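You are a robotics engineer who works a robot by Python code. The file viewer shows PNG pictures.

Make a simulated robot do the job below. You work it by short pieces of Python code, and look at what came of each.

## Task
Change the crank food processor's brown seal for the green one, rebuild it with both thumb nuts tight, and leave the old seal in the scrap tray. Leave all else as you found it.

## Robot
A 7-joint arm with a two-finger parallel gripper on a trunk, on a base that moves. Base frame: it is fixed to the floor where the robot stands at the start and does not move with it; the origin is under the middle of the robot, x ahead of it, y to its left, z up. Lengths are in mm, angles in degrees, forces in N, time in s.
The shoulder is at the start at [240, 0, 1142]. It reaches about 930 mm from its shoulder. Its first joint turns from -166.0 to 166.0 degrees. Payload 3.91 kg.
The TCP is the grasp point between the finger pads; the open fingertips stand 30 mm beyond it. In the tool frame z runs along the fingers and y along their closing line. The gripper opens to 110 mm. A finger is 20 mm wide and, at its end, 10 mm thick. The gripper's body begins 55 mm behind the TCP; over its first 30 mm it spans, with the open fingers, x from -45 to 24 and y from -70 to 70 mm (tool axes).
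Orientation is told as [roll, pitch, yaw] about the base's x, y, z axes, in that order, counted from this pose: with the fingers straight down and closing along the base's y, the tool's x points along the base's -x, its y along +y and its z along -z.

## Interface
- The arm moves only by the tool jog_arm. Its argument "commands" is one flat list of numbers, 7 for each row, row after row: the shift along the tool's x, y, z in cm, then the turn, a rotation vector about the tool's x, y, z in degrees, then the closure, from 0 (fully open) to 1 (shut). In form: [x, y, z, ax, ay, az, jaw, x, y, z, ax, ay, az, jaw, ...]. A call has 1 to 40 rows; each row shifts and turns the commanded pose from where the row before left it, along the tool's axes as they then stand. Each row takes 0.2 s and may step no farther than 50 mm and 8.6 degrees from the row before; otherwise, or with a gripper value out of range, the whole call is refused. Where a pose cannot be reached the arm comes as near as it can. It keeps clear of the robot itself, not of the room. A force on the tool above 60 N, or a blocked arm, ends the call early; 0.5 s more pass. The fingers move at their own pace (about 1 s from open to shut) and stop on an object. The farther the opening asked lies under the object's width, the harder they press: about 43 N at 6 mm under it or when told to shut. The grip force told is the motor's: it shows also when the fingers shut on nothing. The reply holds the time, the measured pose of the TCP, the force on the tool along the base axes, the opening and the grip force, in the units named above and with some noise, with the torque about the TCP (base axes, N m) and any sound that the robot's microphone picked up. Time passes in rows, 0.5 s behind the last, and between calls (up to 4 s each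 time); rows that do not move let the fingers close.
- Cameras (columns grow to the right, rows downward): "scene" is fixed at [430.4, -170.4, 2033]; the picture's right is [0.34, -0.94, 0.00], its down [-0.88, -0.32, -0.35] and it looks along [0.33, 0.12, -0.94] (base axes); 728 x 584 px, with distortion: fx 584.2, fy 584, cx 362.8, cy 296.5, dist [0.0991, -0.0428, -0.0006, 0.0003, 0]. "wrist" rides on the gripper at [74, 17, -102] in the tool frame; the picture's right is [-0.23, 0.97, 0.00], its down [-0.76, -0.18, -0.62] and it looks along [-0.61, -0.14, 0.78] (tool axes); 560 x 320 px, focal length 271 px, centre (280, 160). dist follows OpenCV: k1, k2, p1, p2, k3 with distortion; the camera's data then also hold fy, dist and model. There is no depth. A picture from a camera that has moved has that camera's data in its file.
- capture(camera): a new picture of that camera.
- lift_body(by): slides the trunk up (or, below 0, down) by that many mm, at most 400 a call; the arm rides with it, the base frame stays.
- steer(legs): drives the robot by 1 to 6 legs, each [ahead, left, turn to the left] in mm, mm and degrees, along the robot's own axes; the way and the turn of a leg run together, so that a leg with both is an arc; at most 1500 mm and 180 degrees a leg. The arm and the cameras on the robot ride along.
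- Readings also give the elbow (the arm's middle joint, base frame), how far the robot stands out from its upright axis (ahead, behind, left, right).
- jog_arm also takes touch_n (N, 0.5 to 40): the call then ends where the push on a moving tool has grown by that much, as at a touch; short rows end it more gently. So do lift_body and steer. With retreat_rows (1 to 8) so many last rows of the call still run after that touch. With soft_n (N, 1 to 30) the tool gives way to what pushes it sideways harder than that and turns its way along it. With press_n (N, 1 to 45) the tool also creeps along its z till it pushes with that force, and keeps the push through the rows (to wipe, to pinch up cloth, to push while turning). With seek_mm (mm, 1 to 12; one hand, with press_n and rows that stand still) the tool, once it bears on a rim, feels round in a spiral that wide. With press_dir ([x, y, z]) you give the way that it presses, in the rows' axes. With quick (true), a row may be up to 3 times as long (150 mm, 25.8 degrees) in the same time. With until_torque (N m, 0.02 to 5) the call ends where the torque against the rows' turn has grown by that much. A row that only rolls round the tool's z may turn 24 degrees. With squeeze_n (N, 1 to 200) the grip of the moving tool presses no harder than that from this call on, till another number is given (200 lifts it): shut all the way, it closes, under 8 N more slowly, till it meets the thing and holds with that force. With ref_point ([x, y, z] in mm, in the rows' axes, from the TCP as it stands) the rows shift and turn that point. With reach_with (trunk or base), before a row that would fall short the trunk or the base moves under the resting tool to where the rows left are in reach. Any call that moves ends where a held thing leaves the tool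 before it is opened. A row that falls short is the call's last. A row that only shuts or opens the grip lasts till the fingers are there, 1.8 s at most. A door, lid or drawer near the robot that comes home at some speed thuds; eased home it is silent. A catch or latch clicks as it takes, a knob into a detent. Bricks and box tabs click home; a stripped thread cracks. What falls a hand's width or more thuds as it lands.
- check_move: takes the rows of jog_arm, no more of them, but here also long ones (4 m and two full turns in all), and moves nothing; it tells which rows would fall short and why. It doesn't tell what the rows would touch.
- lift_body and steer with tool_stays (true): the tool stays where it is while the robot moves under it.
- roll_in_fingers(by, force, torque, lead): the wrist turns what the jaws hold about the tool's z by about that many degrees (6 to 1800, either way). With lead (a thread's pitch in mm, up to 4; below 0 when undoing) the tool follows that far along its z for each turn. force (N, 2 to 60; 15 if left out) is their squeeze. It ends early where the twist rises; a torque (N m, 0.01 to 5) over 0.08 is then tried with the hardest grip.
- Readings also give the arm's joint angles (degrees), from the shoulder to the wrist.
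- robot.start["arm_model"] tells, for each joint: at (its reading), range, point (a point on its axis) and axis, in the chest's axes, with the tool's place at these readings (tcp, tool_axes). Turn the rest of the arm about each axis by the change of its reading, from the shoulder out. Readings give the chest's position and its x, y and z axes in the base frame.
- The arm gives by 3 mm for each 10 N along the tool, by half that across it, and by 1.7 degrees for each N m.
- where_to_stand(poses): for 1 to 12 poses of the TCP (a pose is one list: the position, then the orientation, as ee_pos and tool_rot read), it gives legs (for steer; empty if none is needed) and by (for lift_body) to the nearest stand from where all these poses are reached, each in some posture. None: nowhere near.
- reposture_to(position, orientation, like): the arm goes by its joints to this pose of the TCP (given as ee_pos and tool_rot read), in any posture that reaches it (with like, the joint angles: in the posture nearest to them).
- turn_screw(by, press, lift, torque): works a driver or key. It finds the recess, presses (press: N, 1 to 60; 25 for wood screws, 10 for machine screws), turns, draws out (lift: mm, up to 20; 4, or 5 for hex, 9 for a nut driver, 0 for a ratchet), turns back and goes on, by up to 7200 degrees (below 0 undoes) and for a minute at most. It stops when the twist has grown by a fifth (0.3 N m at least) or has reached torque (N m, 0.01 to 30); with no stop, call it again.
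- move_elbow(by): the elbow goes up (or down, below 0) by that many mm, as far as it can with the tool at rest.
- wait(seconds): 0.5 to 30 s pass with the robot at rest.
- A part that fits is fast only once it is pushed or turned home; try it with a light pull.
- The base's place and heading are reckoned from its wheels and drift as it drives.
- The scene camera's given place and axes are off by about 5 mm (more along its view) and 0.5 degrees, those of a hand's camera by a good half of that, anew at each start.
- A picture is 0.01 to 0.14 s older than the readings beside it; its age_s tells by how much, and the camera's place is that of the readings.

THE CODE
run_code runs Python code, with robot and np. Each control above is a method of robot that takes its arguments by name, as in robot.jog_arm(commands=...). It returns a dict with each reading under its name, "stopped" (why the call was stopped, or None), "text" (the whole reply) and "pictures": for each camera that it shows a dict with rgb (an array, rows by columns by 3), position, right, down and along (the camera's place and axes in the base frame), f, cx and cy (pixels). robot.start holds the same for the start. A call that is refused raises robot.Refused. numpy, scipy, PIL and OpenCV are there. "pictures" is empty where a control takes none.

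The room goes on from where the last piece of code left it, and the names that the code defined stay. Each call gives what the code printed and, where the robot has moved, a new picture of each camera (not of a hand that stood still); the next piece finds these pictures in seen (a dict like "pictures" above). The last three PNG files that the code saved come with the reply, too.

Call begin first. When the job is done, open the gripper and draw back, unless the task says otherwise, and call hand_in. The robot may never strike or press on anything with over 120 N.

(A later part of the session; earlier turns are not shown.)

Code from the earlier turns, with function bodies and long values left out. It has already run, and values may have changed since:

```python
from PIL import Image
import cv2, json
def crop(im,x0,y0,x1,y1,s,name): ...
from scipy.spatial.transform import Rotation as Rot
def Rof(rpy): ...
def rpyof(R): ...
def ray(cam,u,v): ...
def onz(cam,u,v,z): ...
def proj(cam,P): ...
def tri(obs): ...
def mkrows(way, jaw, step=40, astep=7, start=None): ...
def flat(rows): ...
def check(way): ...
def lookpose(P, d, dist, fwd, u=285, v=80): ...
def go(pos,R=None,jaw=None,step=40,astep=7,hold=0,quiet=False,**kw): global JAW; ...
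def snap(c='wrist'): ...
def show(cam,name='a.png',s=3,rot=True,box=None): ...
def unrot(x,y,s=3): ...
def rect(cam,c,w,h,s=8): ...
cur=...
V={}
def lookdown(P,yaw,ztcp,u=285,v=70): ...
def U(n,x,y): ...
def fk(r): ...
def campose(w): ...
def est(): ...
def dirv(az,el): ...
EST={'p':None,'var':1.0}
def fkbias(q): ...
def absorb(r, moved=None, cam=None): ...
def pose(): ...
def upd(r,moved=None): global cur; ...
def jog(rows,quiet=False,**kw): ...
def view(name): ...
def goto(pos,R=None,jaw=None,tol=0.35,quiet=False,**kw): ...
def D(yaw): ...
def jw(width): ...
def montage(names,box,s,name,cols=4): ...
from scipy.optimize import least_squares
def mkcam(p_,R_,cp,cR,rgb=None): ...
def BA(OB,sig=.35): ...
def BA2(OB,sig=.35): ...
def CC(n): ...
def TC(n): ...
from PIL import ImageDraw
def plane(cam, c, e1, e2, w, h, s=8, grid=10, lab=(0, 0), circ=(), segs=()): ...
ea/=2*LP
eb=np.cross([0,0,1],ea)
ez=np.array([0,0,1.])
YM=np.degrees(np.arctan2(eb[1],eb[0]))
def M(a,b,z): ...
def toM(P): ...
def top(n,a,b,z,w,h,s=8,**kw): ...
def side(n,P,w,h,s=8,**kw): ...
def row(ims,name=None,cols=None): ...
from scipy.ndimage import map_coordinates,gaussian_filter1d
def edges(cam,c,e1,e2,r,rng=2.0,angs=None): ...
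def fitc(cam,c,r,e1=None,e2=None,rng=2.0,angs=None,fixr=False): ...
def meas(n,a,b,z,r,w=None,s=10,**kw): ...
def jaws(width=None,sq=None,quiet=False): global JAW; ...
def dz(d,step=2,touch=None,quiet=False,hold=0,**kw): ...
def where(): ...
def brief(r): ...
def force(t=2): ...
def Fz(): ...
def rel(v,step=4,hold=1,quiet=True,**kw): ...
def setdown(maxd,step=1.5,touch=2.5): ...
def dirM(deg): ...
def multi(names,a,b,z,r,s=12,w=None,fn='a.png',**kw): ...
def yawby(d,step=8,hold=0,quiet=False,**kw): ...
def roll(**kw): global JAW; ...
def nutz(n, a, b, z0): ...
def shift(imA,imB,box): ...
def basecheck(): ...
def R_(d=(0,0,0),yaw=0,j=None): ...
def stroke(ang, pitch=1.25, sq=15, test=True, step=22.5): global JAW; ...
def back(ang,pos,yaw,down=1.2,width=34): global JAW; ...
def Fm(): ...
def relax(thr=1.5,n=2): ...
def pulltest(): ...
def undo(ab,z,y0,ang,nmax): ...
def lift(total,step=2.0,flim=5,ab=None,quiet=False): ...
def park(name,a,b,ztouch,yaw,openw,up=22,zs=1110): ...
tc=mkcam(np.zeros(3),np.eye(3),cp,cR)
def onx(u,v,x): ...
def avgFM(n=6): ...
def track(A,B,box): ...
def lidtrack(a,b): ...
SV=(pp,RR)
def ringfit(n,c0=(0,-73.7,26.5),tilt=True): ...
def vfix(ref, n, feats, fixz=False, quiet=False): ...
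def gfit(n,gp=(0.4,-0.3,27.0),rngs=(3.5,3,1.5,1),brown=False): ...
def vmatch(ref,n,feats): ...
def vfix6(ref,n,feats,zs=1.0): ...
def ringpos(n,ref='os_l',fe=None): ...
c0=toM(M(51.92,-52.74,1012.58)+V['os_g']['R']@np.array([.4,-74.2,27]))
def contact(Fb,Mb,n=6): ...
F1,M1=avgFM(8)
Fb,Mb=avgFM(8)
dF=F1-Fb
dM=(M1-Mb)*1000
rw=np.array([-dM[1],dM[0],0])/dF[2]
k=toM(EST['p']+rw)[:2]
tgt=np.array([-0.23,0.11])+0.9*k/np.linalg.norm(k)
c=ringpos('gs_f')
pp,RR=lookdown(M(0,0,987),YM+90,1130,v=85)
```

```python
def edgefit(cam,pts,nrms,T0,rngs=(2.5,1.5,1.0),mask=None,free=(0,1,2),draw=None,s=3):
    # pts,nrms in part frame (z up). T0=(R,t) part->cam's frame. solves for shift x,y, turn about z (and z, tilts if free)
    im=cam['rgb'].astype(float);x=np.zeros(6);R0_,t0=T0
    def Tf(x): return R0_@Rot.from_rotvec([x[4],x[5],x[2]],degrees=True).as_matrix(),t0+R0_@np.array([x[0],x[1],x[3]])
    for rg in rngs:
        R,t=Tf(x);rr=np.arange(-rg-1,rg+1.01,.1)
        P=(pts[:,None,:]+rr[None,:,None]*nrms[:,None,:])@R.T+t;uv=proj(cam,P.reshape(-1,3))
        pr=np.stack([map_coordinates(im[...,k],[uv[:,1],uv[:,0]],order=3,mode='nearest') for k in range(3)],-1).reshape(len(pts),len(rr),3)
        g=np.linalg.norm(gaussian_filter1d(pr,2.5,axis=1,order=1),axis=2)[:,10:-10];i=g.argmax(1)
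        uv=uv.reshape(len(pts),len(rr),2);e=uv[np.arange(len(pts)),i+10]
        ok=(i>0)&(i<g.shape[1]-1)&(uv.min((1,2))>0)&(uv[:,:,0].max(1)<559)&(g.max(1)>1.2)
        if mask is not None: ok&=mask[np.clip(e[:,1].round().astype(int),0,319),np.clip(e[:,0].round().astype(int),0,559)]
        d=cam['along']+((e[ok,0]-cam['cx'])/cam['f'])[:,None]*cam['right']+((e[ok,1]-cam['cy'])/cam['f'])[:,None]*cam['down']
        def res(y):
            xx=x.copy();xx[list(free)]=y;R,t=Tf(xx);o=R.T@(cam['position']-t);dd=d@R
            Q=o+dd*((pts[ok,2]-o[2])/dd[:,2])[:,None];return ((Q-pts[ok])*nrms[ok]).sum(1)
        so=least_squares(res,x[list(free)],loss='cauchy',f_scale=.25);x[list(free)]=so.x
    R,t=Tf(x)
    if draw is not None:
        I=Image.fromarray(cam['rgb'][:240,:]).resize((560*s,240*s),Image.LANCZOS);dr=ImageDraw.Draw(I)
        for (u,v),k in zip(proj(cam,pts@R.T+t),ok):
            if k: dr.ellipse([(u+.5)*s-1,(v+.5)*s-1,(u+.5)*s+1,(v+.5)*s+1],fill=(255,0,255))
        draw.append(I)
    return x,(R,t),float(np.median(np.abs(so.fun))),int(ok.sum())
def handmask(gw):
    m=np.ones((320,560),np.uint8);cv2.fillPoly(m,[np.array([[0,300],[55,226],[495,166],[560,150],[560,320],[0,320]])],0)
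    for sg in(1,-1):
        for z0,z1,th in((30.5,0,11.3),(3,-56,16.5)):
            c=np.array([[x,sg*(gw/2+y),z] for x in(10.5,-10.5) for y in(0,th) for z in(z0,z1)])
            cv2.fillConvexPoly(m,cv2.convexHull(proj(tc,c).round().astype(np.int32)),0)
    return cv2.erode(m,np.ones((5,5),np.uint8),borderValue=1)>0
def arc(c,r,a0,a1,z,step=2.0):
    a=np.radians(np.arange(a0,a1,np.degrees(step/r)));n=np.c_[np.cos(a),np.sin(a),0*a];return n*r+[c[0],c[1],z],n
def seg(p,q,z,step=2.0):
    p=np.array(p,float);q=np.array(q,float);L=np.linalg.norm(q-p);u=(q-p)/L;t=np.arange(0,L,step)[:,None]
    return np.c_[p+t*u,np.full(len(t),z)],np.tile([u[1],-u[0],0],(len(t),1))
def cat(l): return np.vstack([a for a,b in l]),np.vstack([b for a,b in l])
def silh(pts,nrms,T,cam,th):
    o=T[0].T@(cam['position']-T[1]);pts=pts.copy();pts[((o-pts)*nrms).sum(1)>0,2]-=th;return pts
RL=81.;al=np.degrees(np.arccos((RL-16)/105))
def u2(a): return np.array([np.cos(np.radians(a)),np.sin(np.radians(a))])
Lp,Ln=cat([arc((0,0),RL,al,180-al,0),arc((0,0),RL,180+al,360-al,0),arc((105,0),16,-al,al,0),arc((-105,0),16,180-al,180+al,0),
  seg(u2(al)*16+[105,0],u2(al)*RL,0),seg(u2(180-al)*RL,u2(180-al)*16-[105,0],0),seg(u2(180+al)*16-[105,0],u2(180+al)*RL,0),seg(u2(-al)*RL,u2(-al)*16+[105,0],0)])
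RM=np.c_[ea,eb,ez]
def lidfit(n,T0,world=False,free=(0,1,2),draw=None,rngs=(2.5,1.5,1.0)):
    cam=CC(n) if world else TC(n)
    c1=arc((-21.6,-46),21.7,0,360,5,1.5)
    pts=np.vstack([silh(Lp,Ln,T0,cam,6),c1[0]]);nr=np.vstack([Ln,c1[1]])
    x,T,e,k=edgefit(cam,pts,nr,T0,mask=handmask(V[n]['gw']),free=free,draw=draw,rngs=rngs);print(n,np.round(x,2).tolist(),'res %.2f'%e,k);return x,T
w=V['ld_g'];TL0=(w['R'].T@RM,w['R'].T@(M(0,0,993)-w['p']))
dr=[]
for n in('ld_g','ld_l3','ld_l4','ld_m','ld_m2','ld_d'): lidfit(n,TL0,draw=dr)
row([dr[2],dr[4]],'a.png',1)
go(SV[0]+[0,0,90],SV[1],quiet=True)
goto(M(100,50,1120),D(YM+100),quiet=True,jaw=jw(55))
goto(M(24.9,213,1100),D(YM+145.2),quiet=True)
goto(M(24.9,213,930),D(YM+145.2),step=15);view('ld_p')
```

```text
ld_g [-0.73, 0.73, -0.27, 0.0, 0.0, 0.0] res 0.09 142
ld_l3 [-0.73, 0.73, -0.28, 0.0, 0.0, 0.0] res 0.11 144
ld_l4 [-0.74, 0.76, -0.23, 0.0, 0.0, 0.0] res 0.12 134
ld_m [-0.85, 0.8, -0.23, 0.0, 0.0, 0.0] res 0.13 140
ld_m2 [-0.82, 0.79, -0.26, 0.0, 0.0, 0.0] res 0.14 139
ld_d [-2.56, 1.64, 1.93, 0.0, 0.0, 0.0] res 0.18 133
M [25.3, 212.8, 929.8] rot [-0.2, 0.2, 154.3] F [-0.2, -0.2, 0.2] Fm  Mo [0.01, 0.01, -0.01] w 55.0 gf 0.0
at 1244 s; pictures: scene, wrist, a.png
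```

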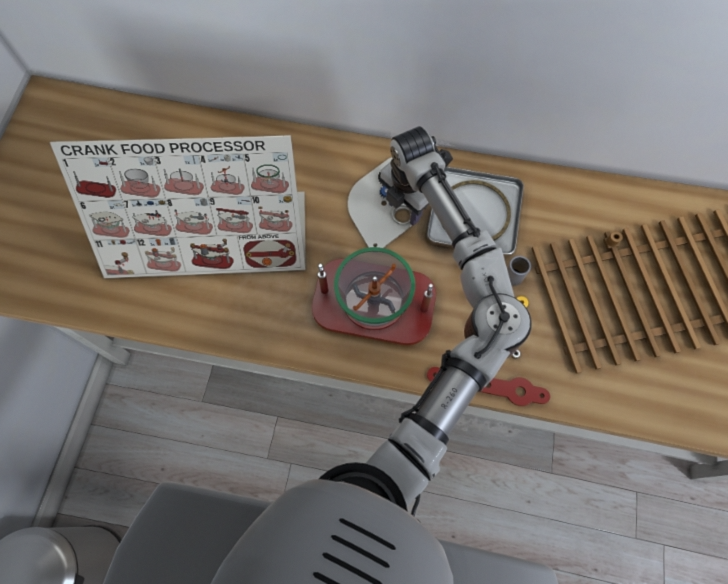

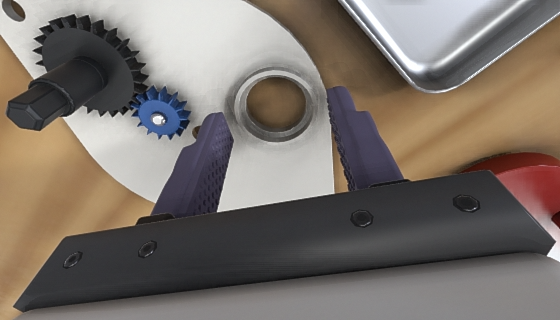

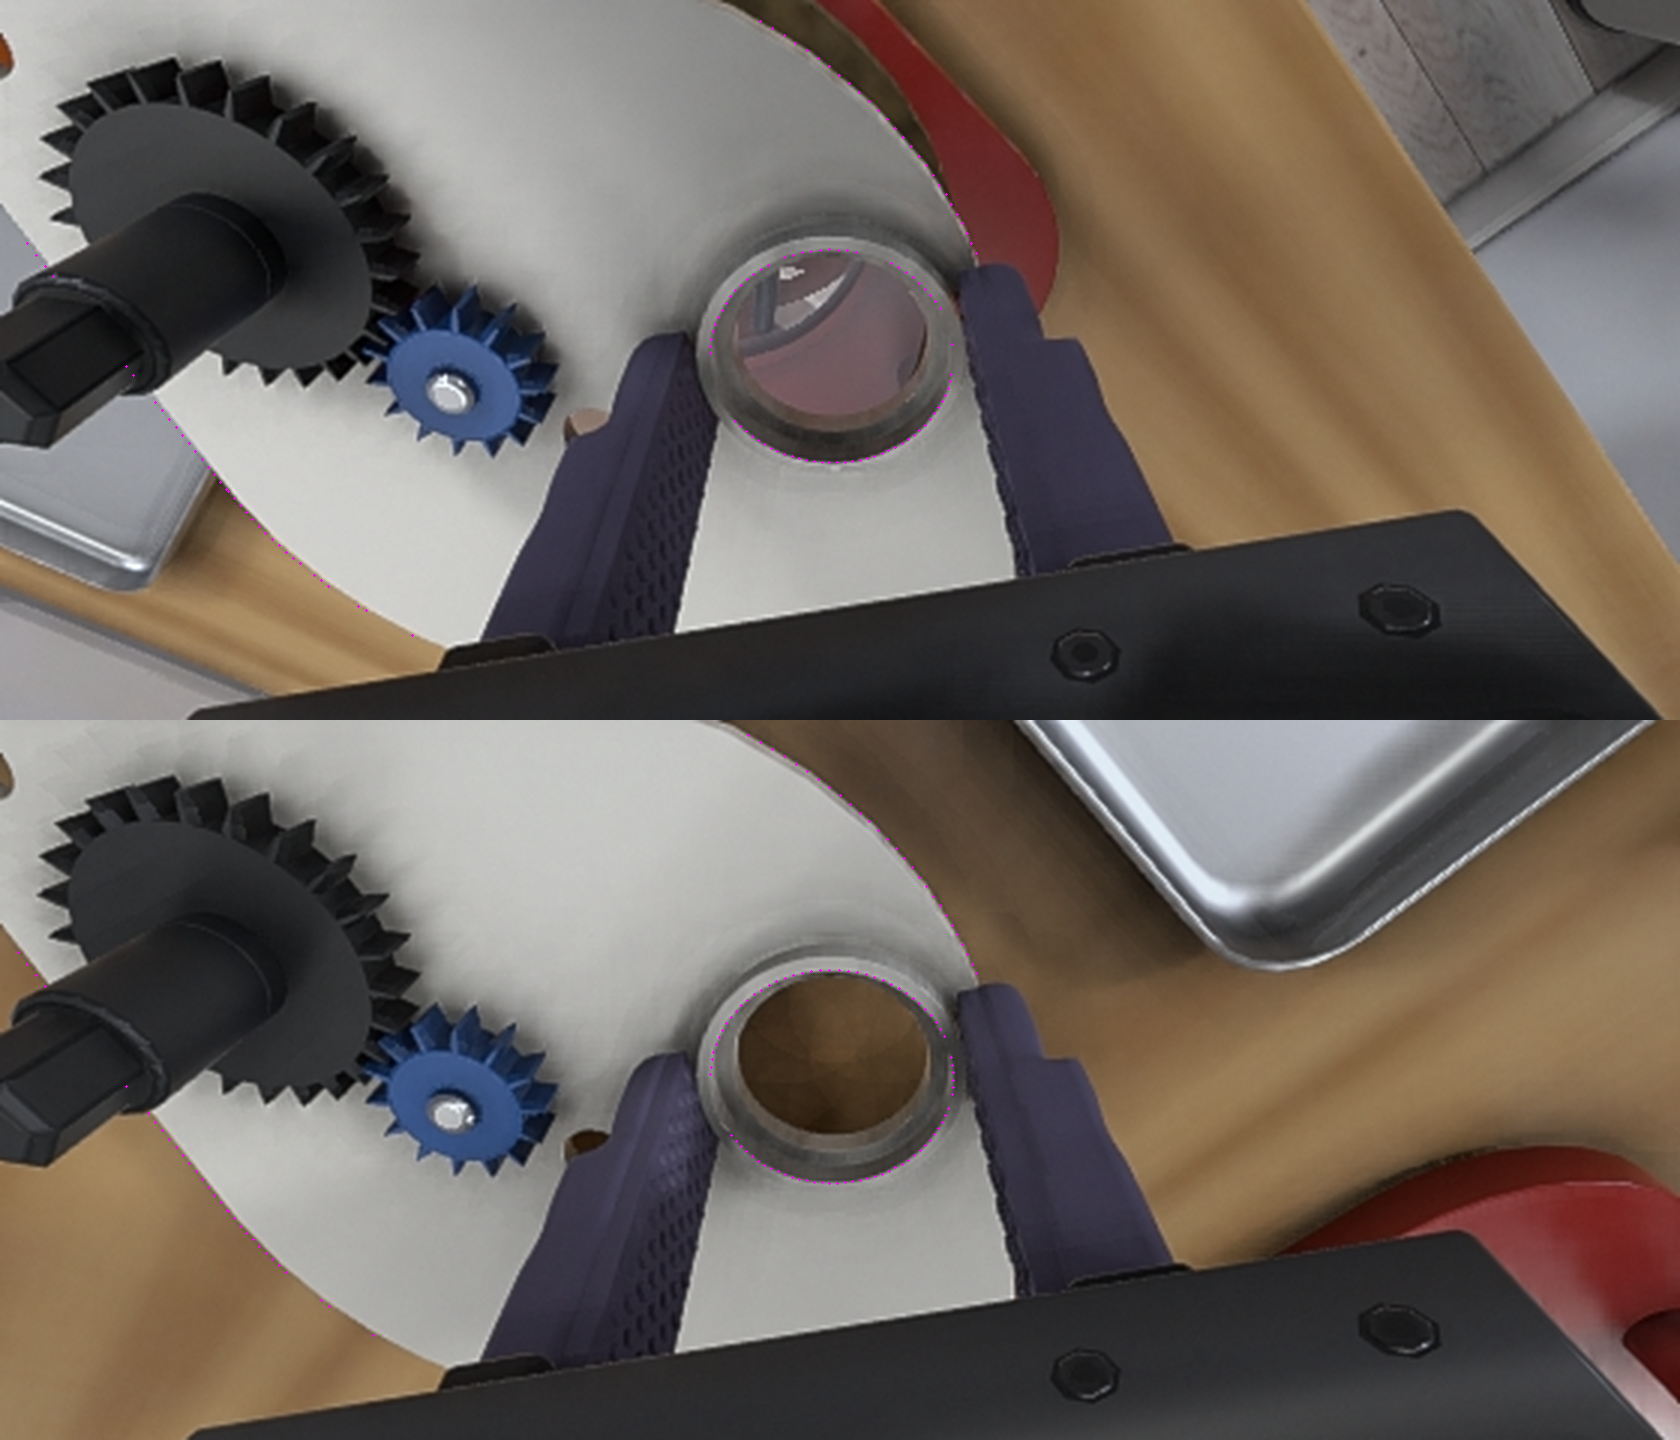

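```python
vfix6('ld_d','ld_p',[(160,122,26,895),(80,45,28,890),(277,116,36,888),(420,60,20,896)],zs=.5)
goto(M(24.9,213,922),D(YM+145.2),step=3,quiet=True)
dz(-10,step=1,touch=2);where();dz(0.5,hold=2,quiet=True)
jaws(sq=200);view('ld2_g');lift(24,3,5,quiet=True);print(brief(cur));view('ld2_l')
lidtrack('ld_m2','ld2_l');lidtrack('ld_d','ld2_g')
dr=[];xl,TL=lidfit('ld2_l',TL0,draw=dr);dr[0].save('a.png')
```

```text
visual TCP [26.31, 213.01, 928.63] est [25.3, 212.8, 929.79] drot [0.3, 0.29, 0.19] res [-0.   0.   0.1 -0.1  0.1  0.3 -0.2 -0.2]
M [25.7, 212.6, 916.0] rot [0.3, -0.1, 154.5] F [0.0, 0.8, 0.1] Fm  Mo [0.02, -0.04, -0.01] w 55.0 gf 0.0 stopped in row 7: the force on the tool changed by as much as was asked; the commanded pose now lies on the ro 
TCP in M [25.68, 212.62, 916.02] tip z 886.0 yaw-YM 145.3
M [25.6, 212.8, 916.6] rot [0.2, -0.1, 154.5] F [-0.9, 0.2, 0.1] Fm [0.05, 0.05, 0.11] Mo [0.06, -0.1, 0.01] w 47.7 gf 43.2  
M [25.0, 213.1, 940.8] rot [0.4, -0.1, 154.4] F [0.8, -0.1, -1.9] Fm [-0.08, 0.17, -1.61] Mo [-0.12, 0.02, -0.02] w 47.7 gf 42.6  
ld_m2 ld2_l {'idler': [0.95, -0.54], 'gear': [0.95, 0.2], 'shaft': [1.66, 0.78], 'collar': [0.31, -0.13], 'hole': [0.17, -0.46]}
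ld_d ld2_g {'idler': [0.96, -0.62], 'gear': [1.25, 0.04], 'shaft': [1.69, 0.39], 'collar': [0.21, -0.13], 'hole': [0.64, -0.76]}
ld2_l [-0.67, 0.81, -0.01, 0.0, 0.0, 0.0] res 0.23 111
at 1257 s; pictures: scene, wrist, a.png
```

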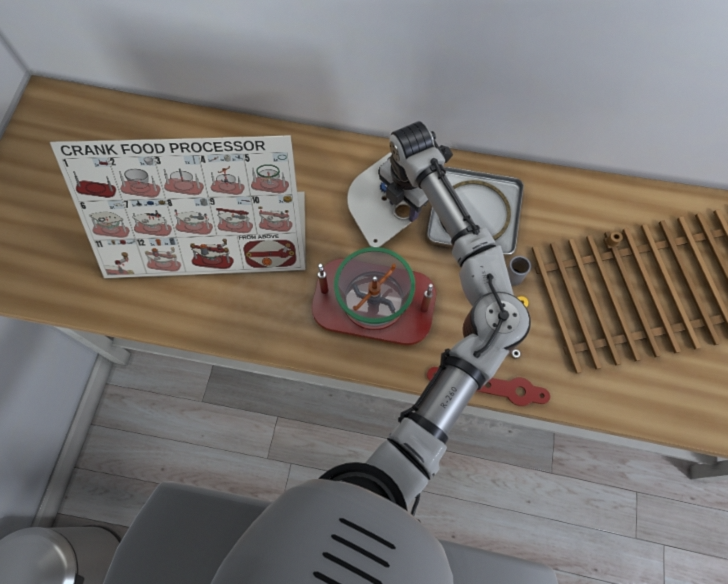

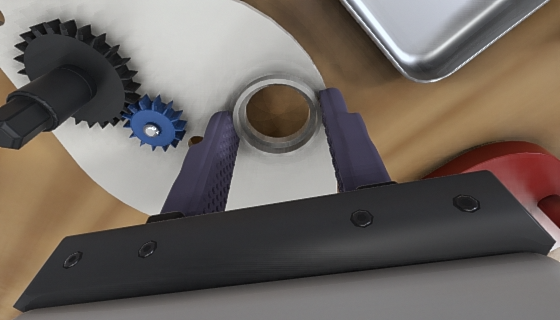

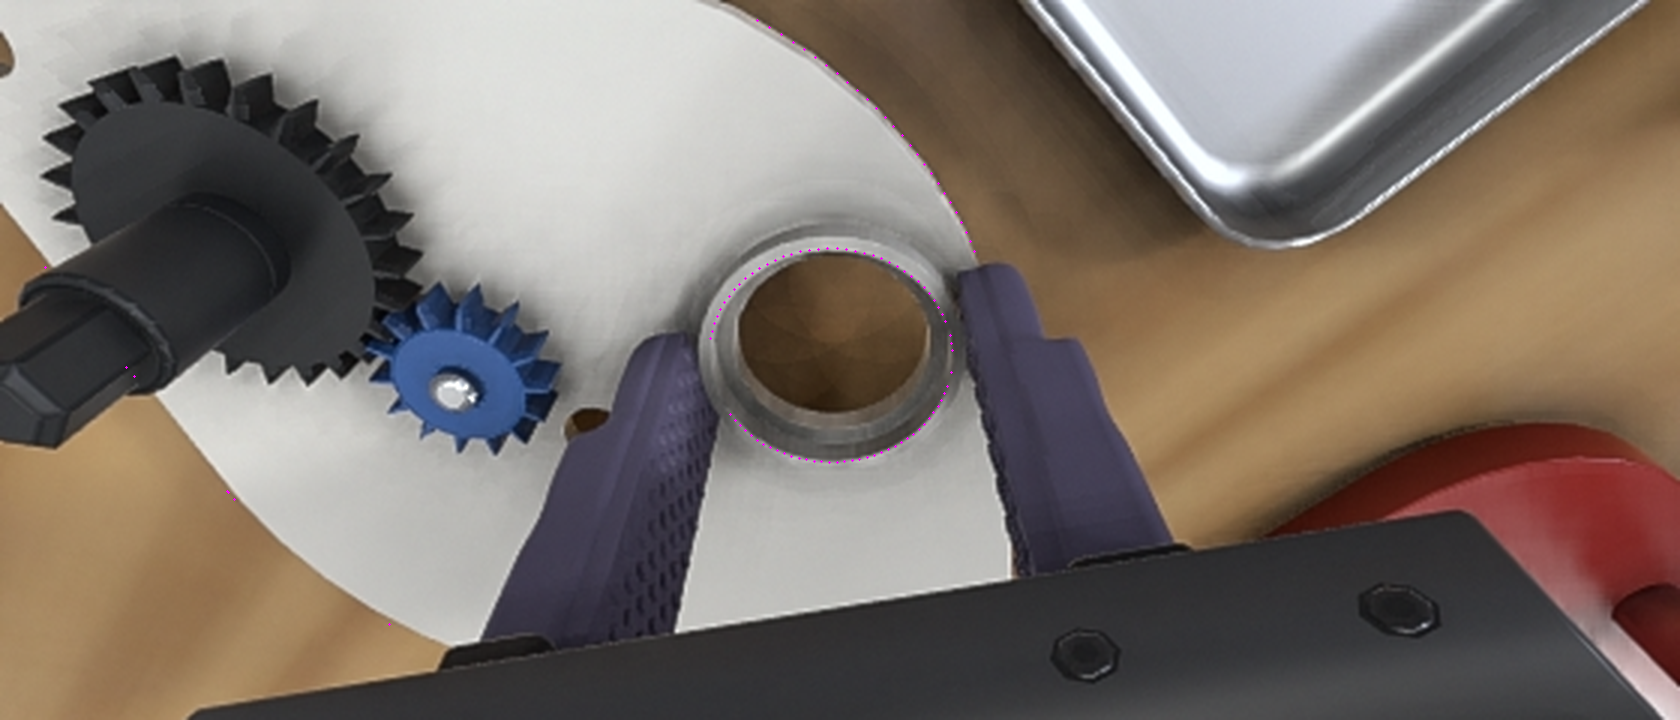

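```python
RL=80.;al=np.degrees(np.arccos((RL-16)/105))
Lp,Ln=cat([arc((0,0),RL,al,180-al,0),arc((0,0),RL,180+al,360-al,0),arc((105,0),16,-al,al,0),arc((-105,0),16,180-al,180+al,0),
  seg(u2(al)*16+[105,0],u2(al)*RL,0),seg(u2(180-al)*RL,u2(180-al)*16-[105,0],0),seg(u2(180+al)*16-[105,0],u2(180+al)*RL,0),seg(u2(-al)*RL,u2(-al)*16+[105,0],0)])
goto(M(24.9,213,1090),D(YM+145.2),step=12,quiet=True)
Rref=V['ld_l4']['R']
go(M(-21.9,-45.3,1090),Rref,step=10,astep=3,quiet=True)
goto(M(-21.9,-45.3,1072),Rref,step=4);view('ld2_a')
dr=[]
for n in('ld_g','ld_l4','ld_m2','ld2_l','ld2_a'): lidfit(n,TL0,draw=dr)
for n in('ld_l4','ld2_a'): lidfit(n,TL0,free=(0,1,2,3,4,5))
lidtrack('ld_l4','ld2_a')
row([dr[1],dr[4]],'a.png',1)
```

```text
M [-21.6, -45.6, 1071.9] rot [-0.1, 0.6, 64.3] F [-0.1, 0.3, -1.8] Fm  Mo [0.08, 0.06, -0.02] w 47.7 gf 43.1  
ld_g [0.99, 0.0, -2.36, 0.0, 0.0, 0.0] res 0.11 146
ld_l4 [0.8, 0.09, -2.07, 0.0, 0.0, 0.0] res 0.10 150
ld_m2 [0.64, 0.1, -2.08, 0.0, 0.0, 0.0] res 0.11 151
ld2_l [0.37, -0.16, -1.49, 0.0, 0.0, 0.0] res 0.24 154
ld2_a [0.45, -0.19, -1.69, 0.0, 0.0, 0.0] res 0.20 155
ld_l4 [1.96, -1.07, 0.0, 2.81, -0.97, 1.98] res 0.21 146
ld2_a [0.58, 0.09, -2.05, -0.48, -0.04, -0.39] res 0.11 150
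ld_l4 ld2_a {'idler': [0.94, -0.52], 'gear': [0.78, 0.36], 'shaft': [1.43, 1.15], 'collar': [0.44, 0.04], 'hole': [0.33, -0.55]}
at 1272 s; pictures: scene, wrist, a.png
```

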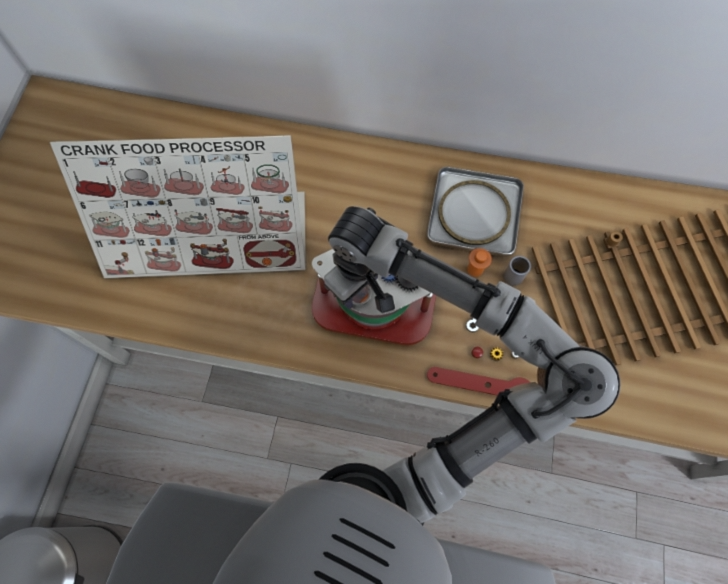

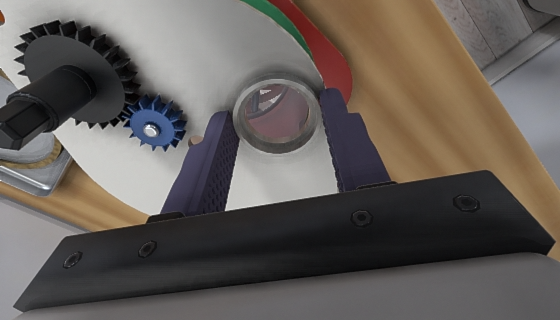

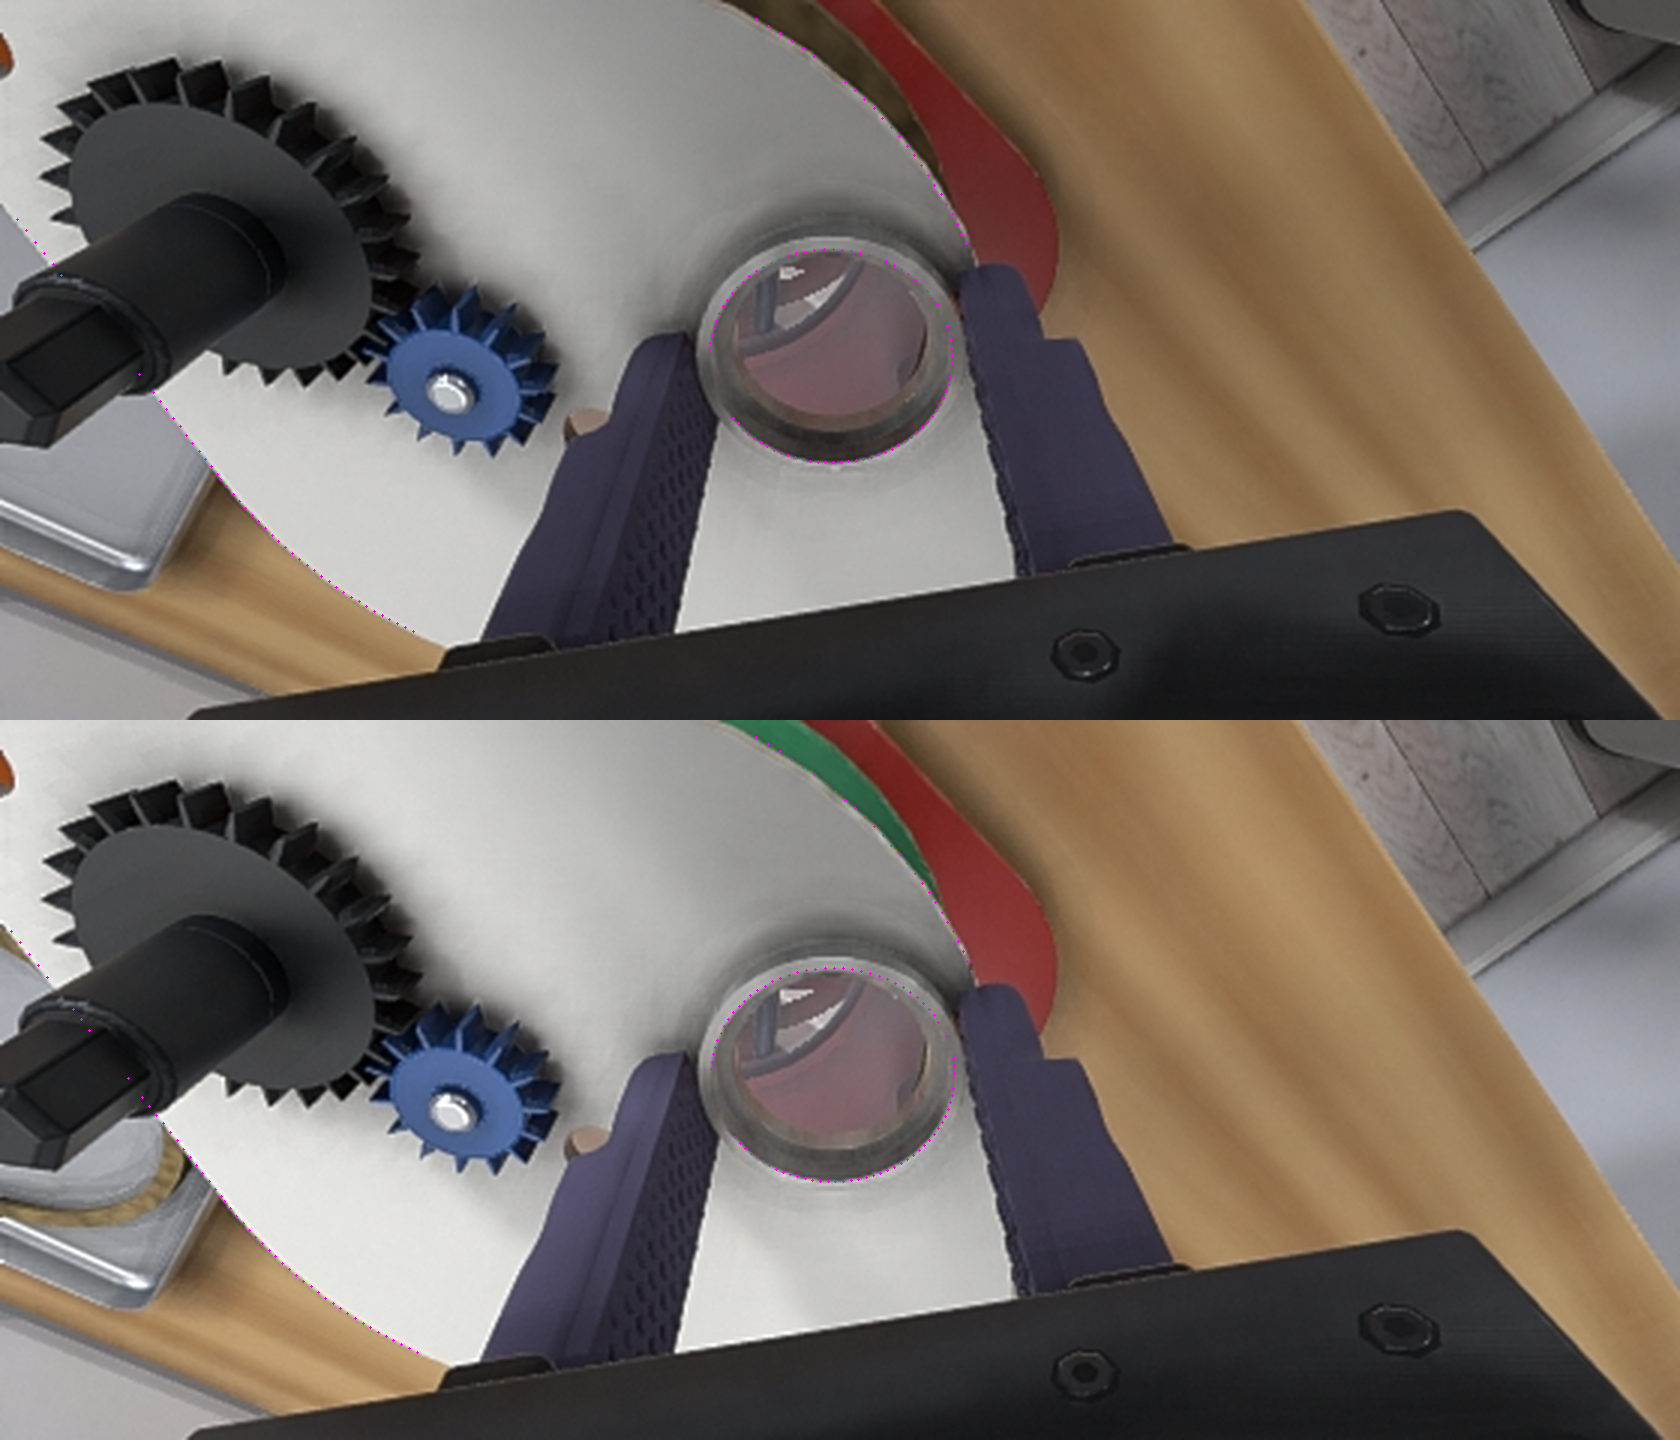

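```python
FL=[(340,66,14,895),(266,103,12,900),(47,186,12,893),(497,52,16,0),(532,14,12,20),(458,20,12,0)]
vfix6('ld_l4','ld2_a',FL)
FL3=[(350,94,10,895),(272,122,10,900),(20,212,10,893),(505,55,14,0),(535,16,12,20),(470,22,10,0)]
vfix6('ld_l3','ld_l4',FL3);vfix6('ld_l3','ld2_a',FL3)
print(toM(V['ld_l3']['p']),V['ld_l3']['rot'],V['ld_l4']['rot'],cur['tool_rot'])
show(V['ld_l3'],'a.png',3,False)
```

```text
visual TCP [-21.04, -46.18, 1072.26] est [-21.61, -45.61, 1071.89] drot [0.11, -0.11, 0.19] res [-0.1 -0.4  0.1  0.3 -0.   0.1 -0.2  0.2  0.   0.1  0.3 -0.3]
  lost 350 94 0.73
  lost 272 122 0.67
  lost 470 22 0.61
visual TCP [-22.35, -45.79, 1071.44] est [-21.98, -44.67, 1071.95] drot [-0.02, 0.01, -0.09] res [ 0.  -0.   0.1  0.  -0.1 -0. ]
  lost 350 94 0.71
  lost 272 122 0.65
  lost 470 22 0.44
visual TCP [-22.03, -45.66, 1071.84] est [-21.61, -45.61, 1071.89] drot [0.0, -0.0, 0.04] res [ 0.  -0.  -0.   0.1 -0.  -0.1]
[ -21.9  -45.2 1029. ] [ 0.1  0.4 64.3] [ 0.1  0.4 64.3] [-0.1, 0.6, 64.3]
at 1272 s; pictures: a.png
```

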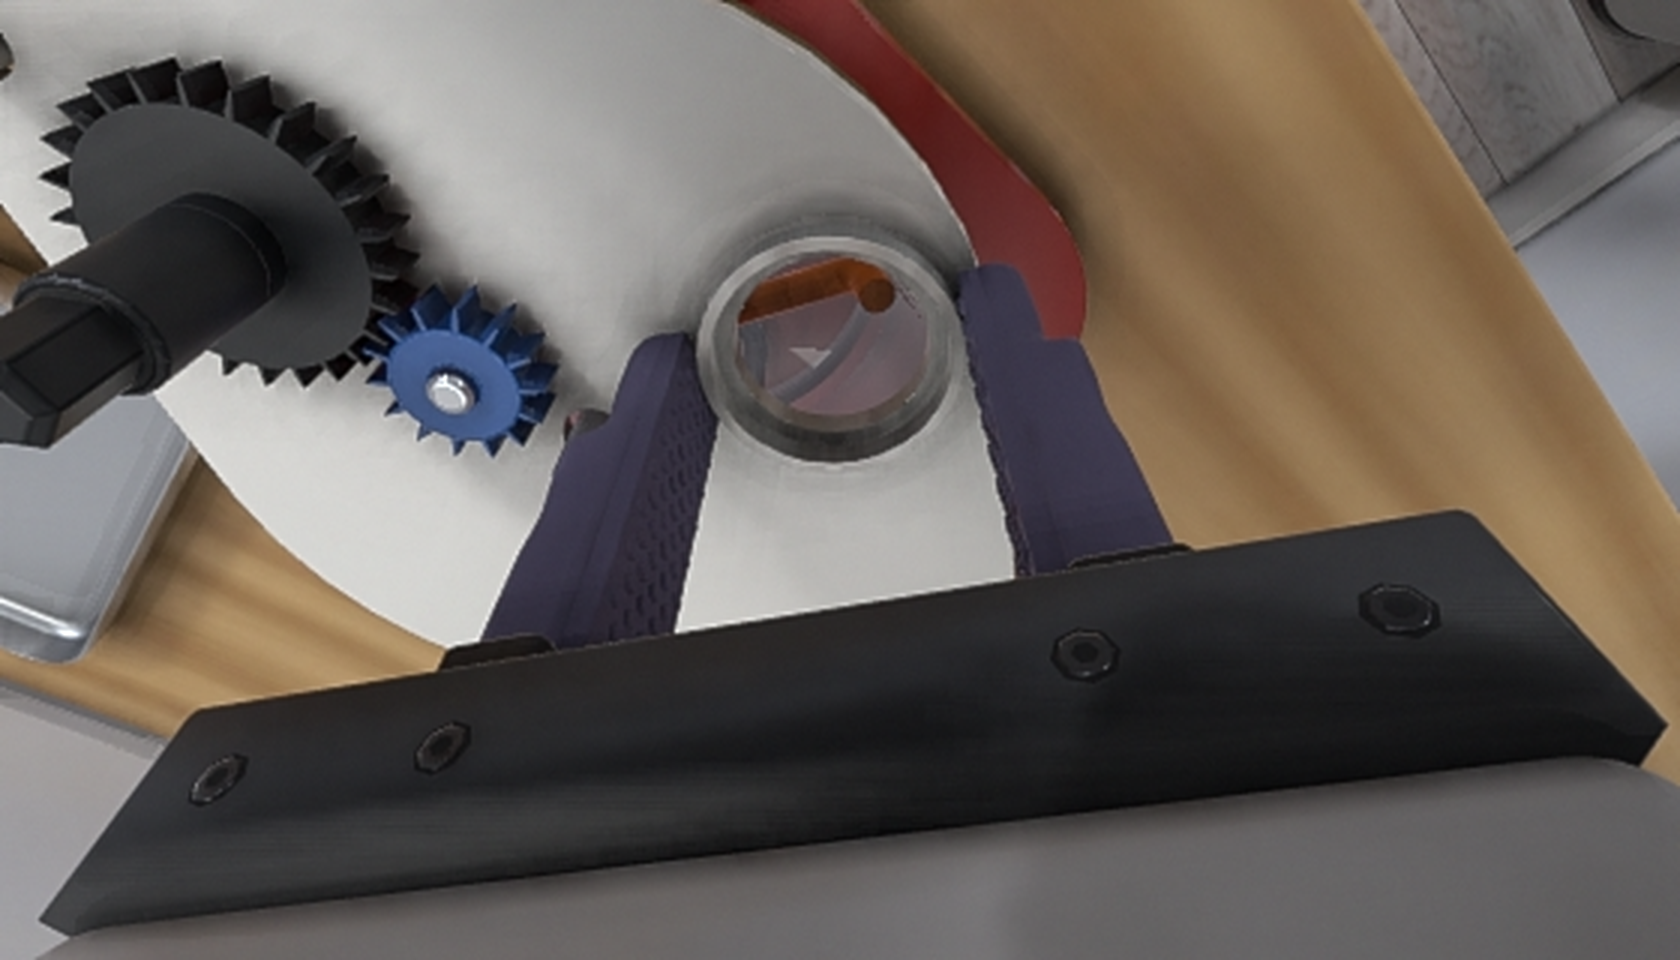

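```python
def insert(zend,Fb,step=1.0,flim=2.5,side=1.0,quiet=False):
    while EST['p'][2]>zend:
        f=Fm()-Fb;d=np.array([0,0,-step]);f[2]=0
        if np.linalg.norm(f)>side: d=d+f/8
        jog([R_(pose()[1].T@d)]+[R_()]*4,quiet=True)
        f=Fm()-Fb
        if not quiet: print('  ',np.round(toM(EST['p']),1).tolist(),cur['tool_rot'],'dF',np.round([f@ea,f@eb,f[2]],1).tolist(),'M',cur['moment'],cur.get('heard',''),(cur['stopped'] or '')[:50])
        if f[2]>flim or cur['stopped']: return False
    return True
rel((-0.3,1.0,-3),hold=2);view('ld2_b');vfix6('ld_l4','ld2_b',FL)
Fb,Mb=avgFM(8)
ok=insert(1054,Fb)
if not ok: contact(Fb,Mb)
show(view('ld2_c'),'a.png',3,False);show(snap('scene'),'b.png',7,False,(295,225,455,350))
```

```text
visual TCP [-22.5, -44.37, 1069.36] est [-21.58, -44.75, 1068.88] drot [0.03, -0.03, 0.05] res [ 0.4  0.3 -0.7 -0.4  0.   0.   0.2  0.2 -0.1 -0.1 -0.1 -0. ]
   [-21.4, -45.0, 1068.2] [0.0, 0.6, 64.3] dF [0.2, -0.2, -0.0] M [0.09, 0.06, 0.01]  
   [-21.4, -45.1, 1067.3] [0.0, 0.6, 64.3] dF [-0.1, -0.3, -0.0] M [0.04, 0.1, 0.02]  
   [-21.4, -45.1, 1066.3] [0.0, 0.6, 64.3] dF [0.2, -0.1, 0.1] M [0.04, 0.09, -0.02]  
   [-21.3, -45.1, 1065.4] [0.2, 0.4, 64.3] dF [0.5, -0.5, 0.9] M [0.08, 0.04, -0.01]  
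   [-21.3, -45.2, 1064.5] [0.2, 0.4, 64.3] dF [0.4, -0.2, 0.9] M [0.12, 0.06, 0.01]  
   [-21.3, -45.3, 1063.5] [0.1, 0.5, 64.3] dF [0.8, -0.1, 0.6] M [0.1, 0.07, 0.03]  
   [-21.3, -45.4, 1062.3] [0.1, 0.4, 64.3] dF [0.5, -0.4, 0.5] M [0.12, 0.07, 0.01]  
   [-21.3, -45.4, 1061.6] [0.1, 0.5, 64.3] dF [0.3, -0.5, 0.8] M [0.07, 0.09, 0.02]  
   [-21.3, -45.5, 1060.7] [0.2, 0.6, 64.3] dF [1.1, -1.5, 1.4] M [0.07, 0.11, 0.02]  
   [-21.2, -45.7, 1059.5] [0.2, 0.6, 64.3] dF [0.6, -0.3, -0.3] M [0.06, 0.14, 0.0]  
   [-21.1, -45.7, 1058.2] [0.1, 0.6, 64.3] dF [0.1, -0.1, -0.0] M [0.01, 0.11, 0.01]  
   [-21.3, -45.6, 1057.2] [0.1, 0.6, 64.3] dF [0.1, 0.1, -0.2] M [0.07, 0.09, 0.02]  
   [-21.3, -45.8, 1056.2] [0.1, 0.6, 64.3] dF [0.3, -0.2, -0.0] M [0.04, 0.06, -0.04]  
   [-21.5, -45.8, 1055.1] [0.1, 0.6, 64.3] dF [0.1, 0.3, 0.0] M [0.04, 0.1, -0.01]  
   [-21.4, -45.8, 1054.2] [0.1, 0.6, 64.3] dF [0.2, 0.1, -0.1] M [0.03, 0.07, -0.05]  
   [-21.3, -45.9, 1053.3] [0.1, 0.6, 64.3] dF [0.4, 0.0, 0.1] M [0.02, 0.14, -0.04]
at 1294 s; pictures: scene, wrist, a.png, b.png
```

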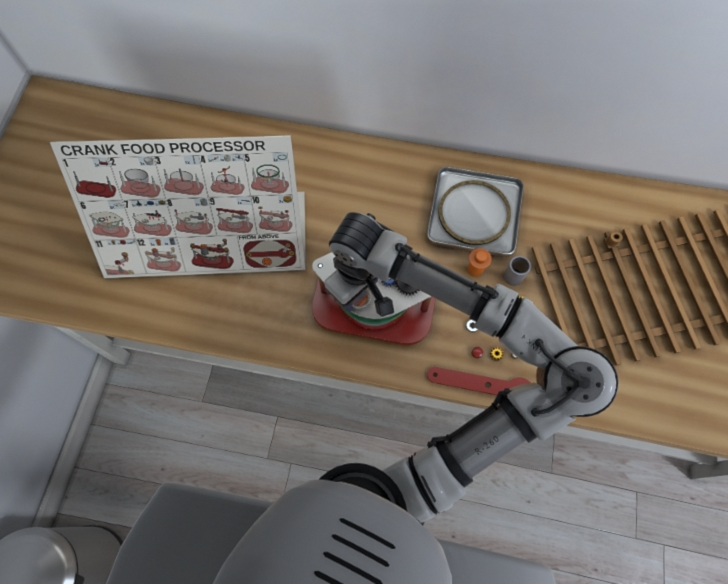

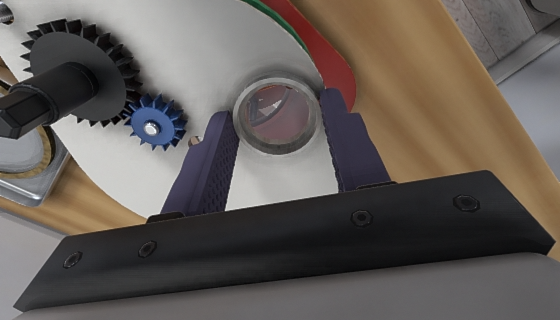

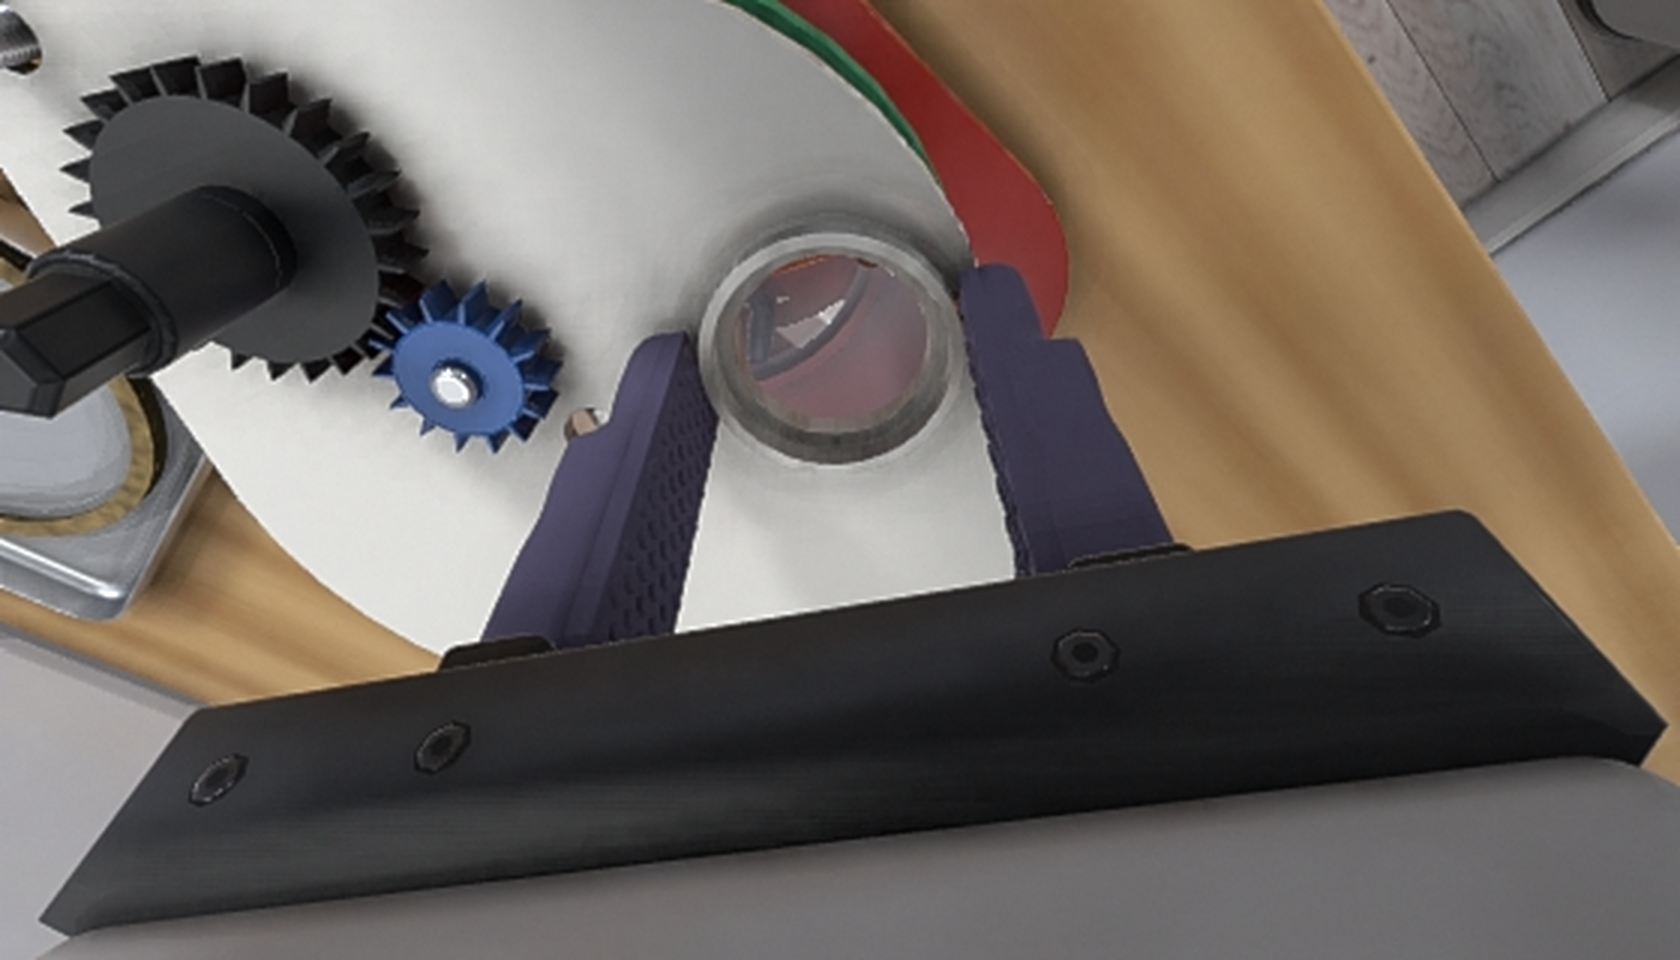

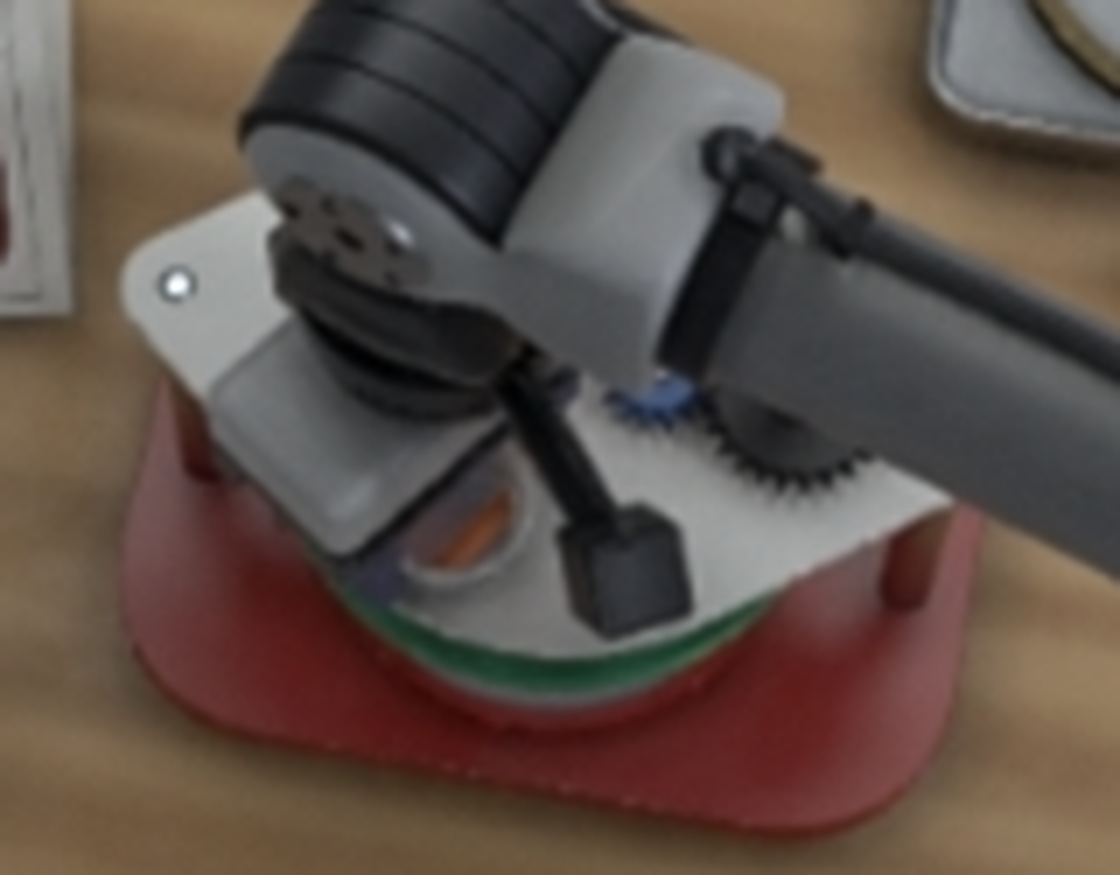

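```python
ok=insert(1026,Fb,step=1.2)
if not ok: contact(Fb,Mb)
show(view('ld2_d'),'a.png',3,False)
```

```text
[-21.4, -46.0, 1052.2] [0.0, 0.6, 64.3] dF [1.3, 0.5, 0.5] M [-0.02, 0.09, -0.07]  
   [-21.2, -46.0, 1050.8] [0.1, 0.6, 64.3] dF [0.4, 0.0, 0.2] M [0.01, 0.08, -0.01]  
   [-21.2, -45.9, 1049.6] [0.1, 0.6, 64.3] dF [-0.1, -0.0, 0.1] M [0.05, 0.1, -0.03]  
   [-21.1, -45.8, 1048.6] [0.1, 0.6, 64.3] dF [0.1, 0.3, 0.2] M [0.01, 0.1, -0.02]  
   [-21.0, -46.0, 1047.5] [0.0, 0.6, 64.3] dF [1.1, 0.0, 0.3] M [-0.03, 0.07, -0.07]  
   [-21.1, -45.9, 1046.7] [0.1, 0.6, 64.3] dF [0.5, -0.1, 0.1] M [0.04, 0.1, -0.03]  
   [-21.0, -45.8, 1045.6] [0.0, 0.7, 64.3] dF [2.0, -1.9, 0.6] M [0.0, 0.15, 0.01]  
   [-20.7, -45.9, 1044.5] [0.0, 0.5, 64.3] dF [0.5, -0.4, 0.4] M [0.06, 0.1, -0.04]  
   [-20.8, -45.8, 1043.3] [0.1, 0.6, 64.3] dF [0.8, -0.4, -0.1] M [0.02, 0.15, -0.03]  
   [-21.0, -46.1, 1041.8] [0.0, 0.6, 64.3] dF [-0.1, 0.1, -0.1] M [0.05, 0.11, -0.04]  
   [-21.0, -46.0, 1040.5] [0.0, 0.6, 64.3] dF [0.1, 0.2, 0.2] M [0.03, 0.09, 0.01]  
   [-20.7, -46.0, 1039.3] [0.0, 0.5, 64.3] dF [-0.1, 0.2, -0.2] M [0.04, 0.09, 0.02]  
   [-20.6, -46.2, 1038.1] [0.1, 0.3, 64.4] dF [-1.2, 0.4, 0.3] M [0.11, 0.09, 0.05]  
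   [-20.6, -46.0, 1036.9] [0.0, 0.6, 64.3] dF [-0.3, -0.1, 0.1] M [0.03, 0.08, -0.01]  
   [-20.4, -45.9, 1035.5] [0.0, 0.5, 64.3] dF [0.1, 0.0, -0.4] M [0.06, 0.1, 0.03]  
   [-20.2, -45.7, 1034.4] [0.0, 0.5, 64.3] dF [-0.1, -0.0, 0.0] M [0.06, 0.09, 0.0]  
   [-20.4, -45.7, 1033.2] [0.0, 0.5, 64.3] dF [-0.1, 0.2, -0.2] M [0.06, 0.07, -0.01]  
   [-20.5, -45.6, 1032.0] [0.0, 0.6, 64.3] dF [0.6, -0.1, 0.2] M [0.02, 0.09, -0.04]  
   [-20.6, -45.4, 1030.7] [0.0, 0.6, 64.3] dF [0.1, -0.5, 0.3] M [0.03, 0.1, -0.02]  
   [-20.8, -45.4, 1029.5] [0.0, 0.6, 64.3] dF [0.2, 0.2, 0.1] M [0.03, 0.11, 0.0]  
   [-21.0, -45.7, 1028.2] [-0.1, 0.6, 64.3] dF [0.1, 0.2, 0.7] M [-0.02, 0.07, -0.01]  
   [-21.0, -45.8, 1027.0] [-0.1, 0.6, 64.5] dF [-0.4, 0.2, 1.2] M [-0.02, 0.02, 0.05]  
   [-20.7, -45.8, 1026.0] [-0.2, 0.7, 64.5] dF [-0.4, 0.1, 1.1] M [-0.05, 0.03, 0.03]
at 1319 s; pictures: scene, wrist, a.png
```

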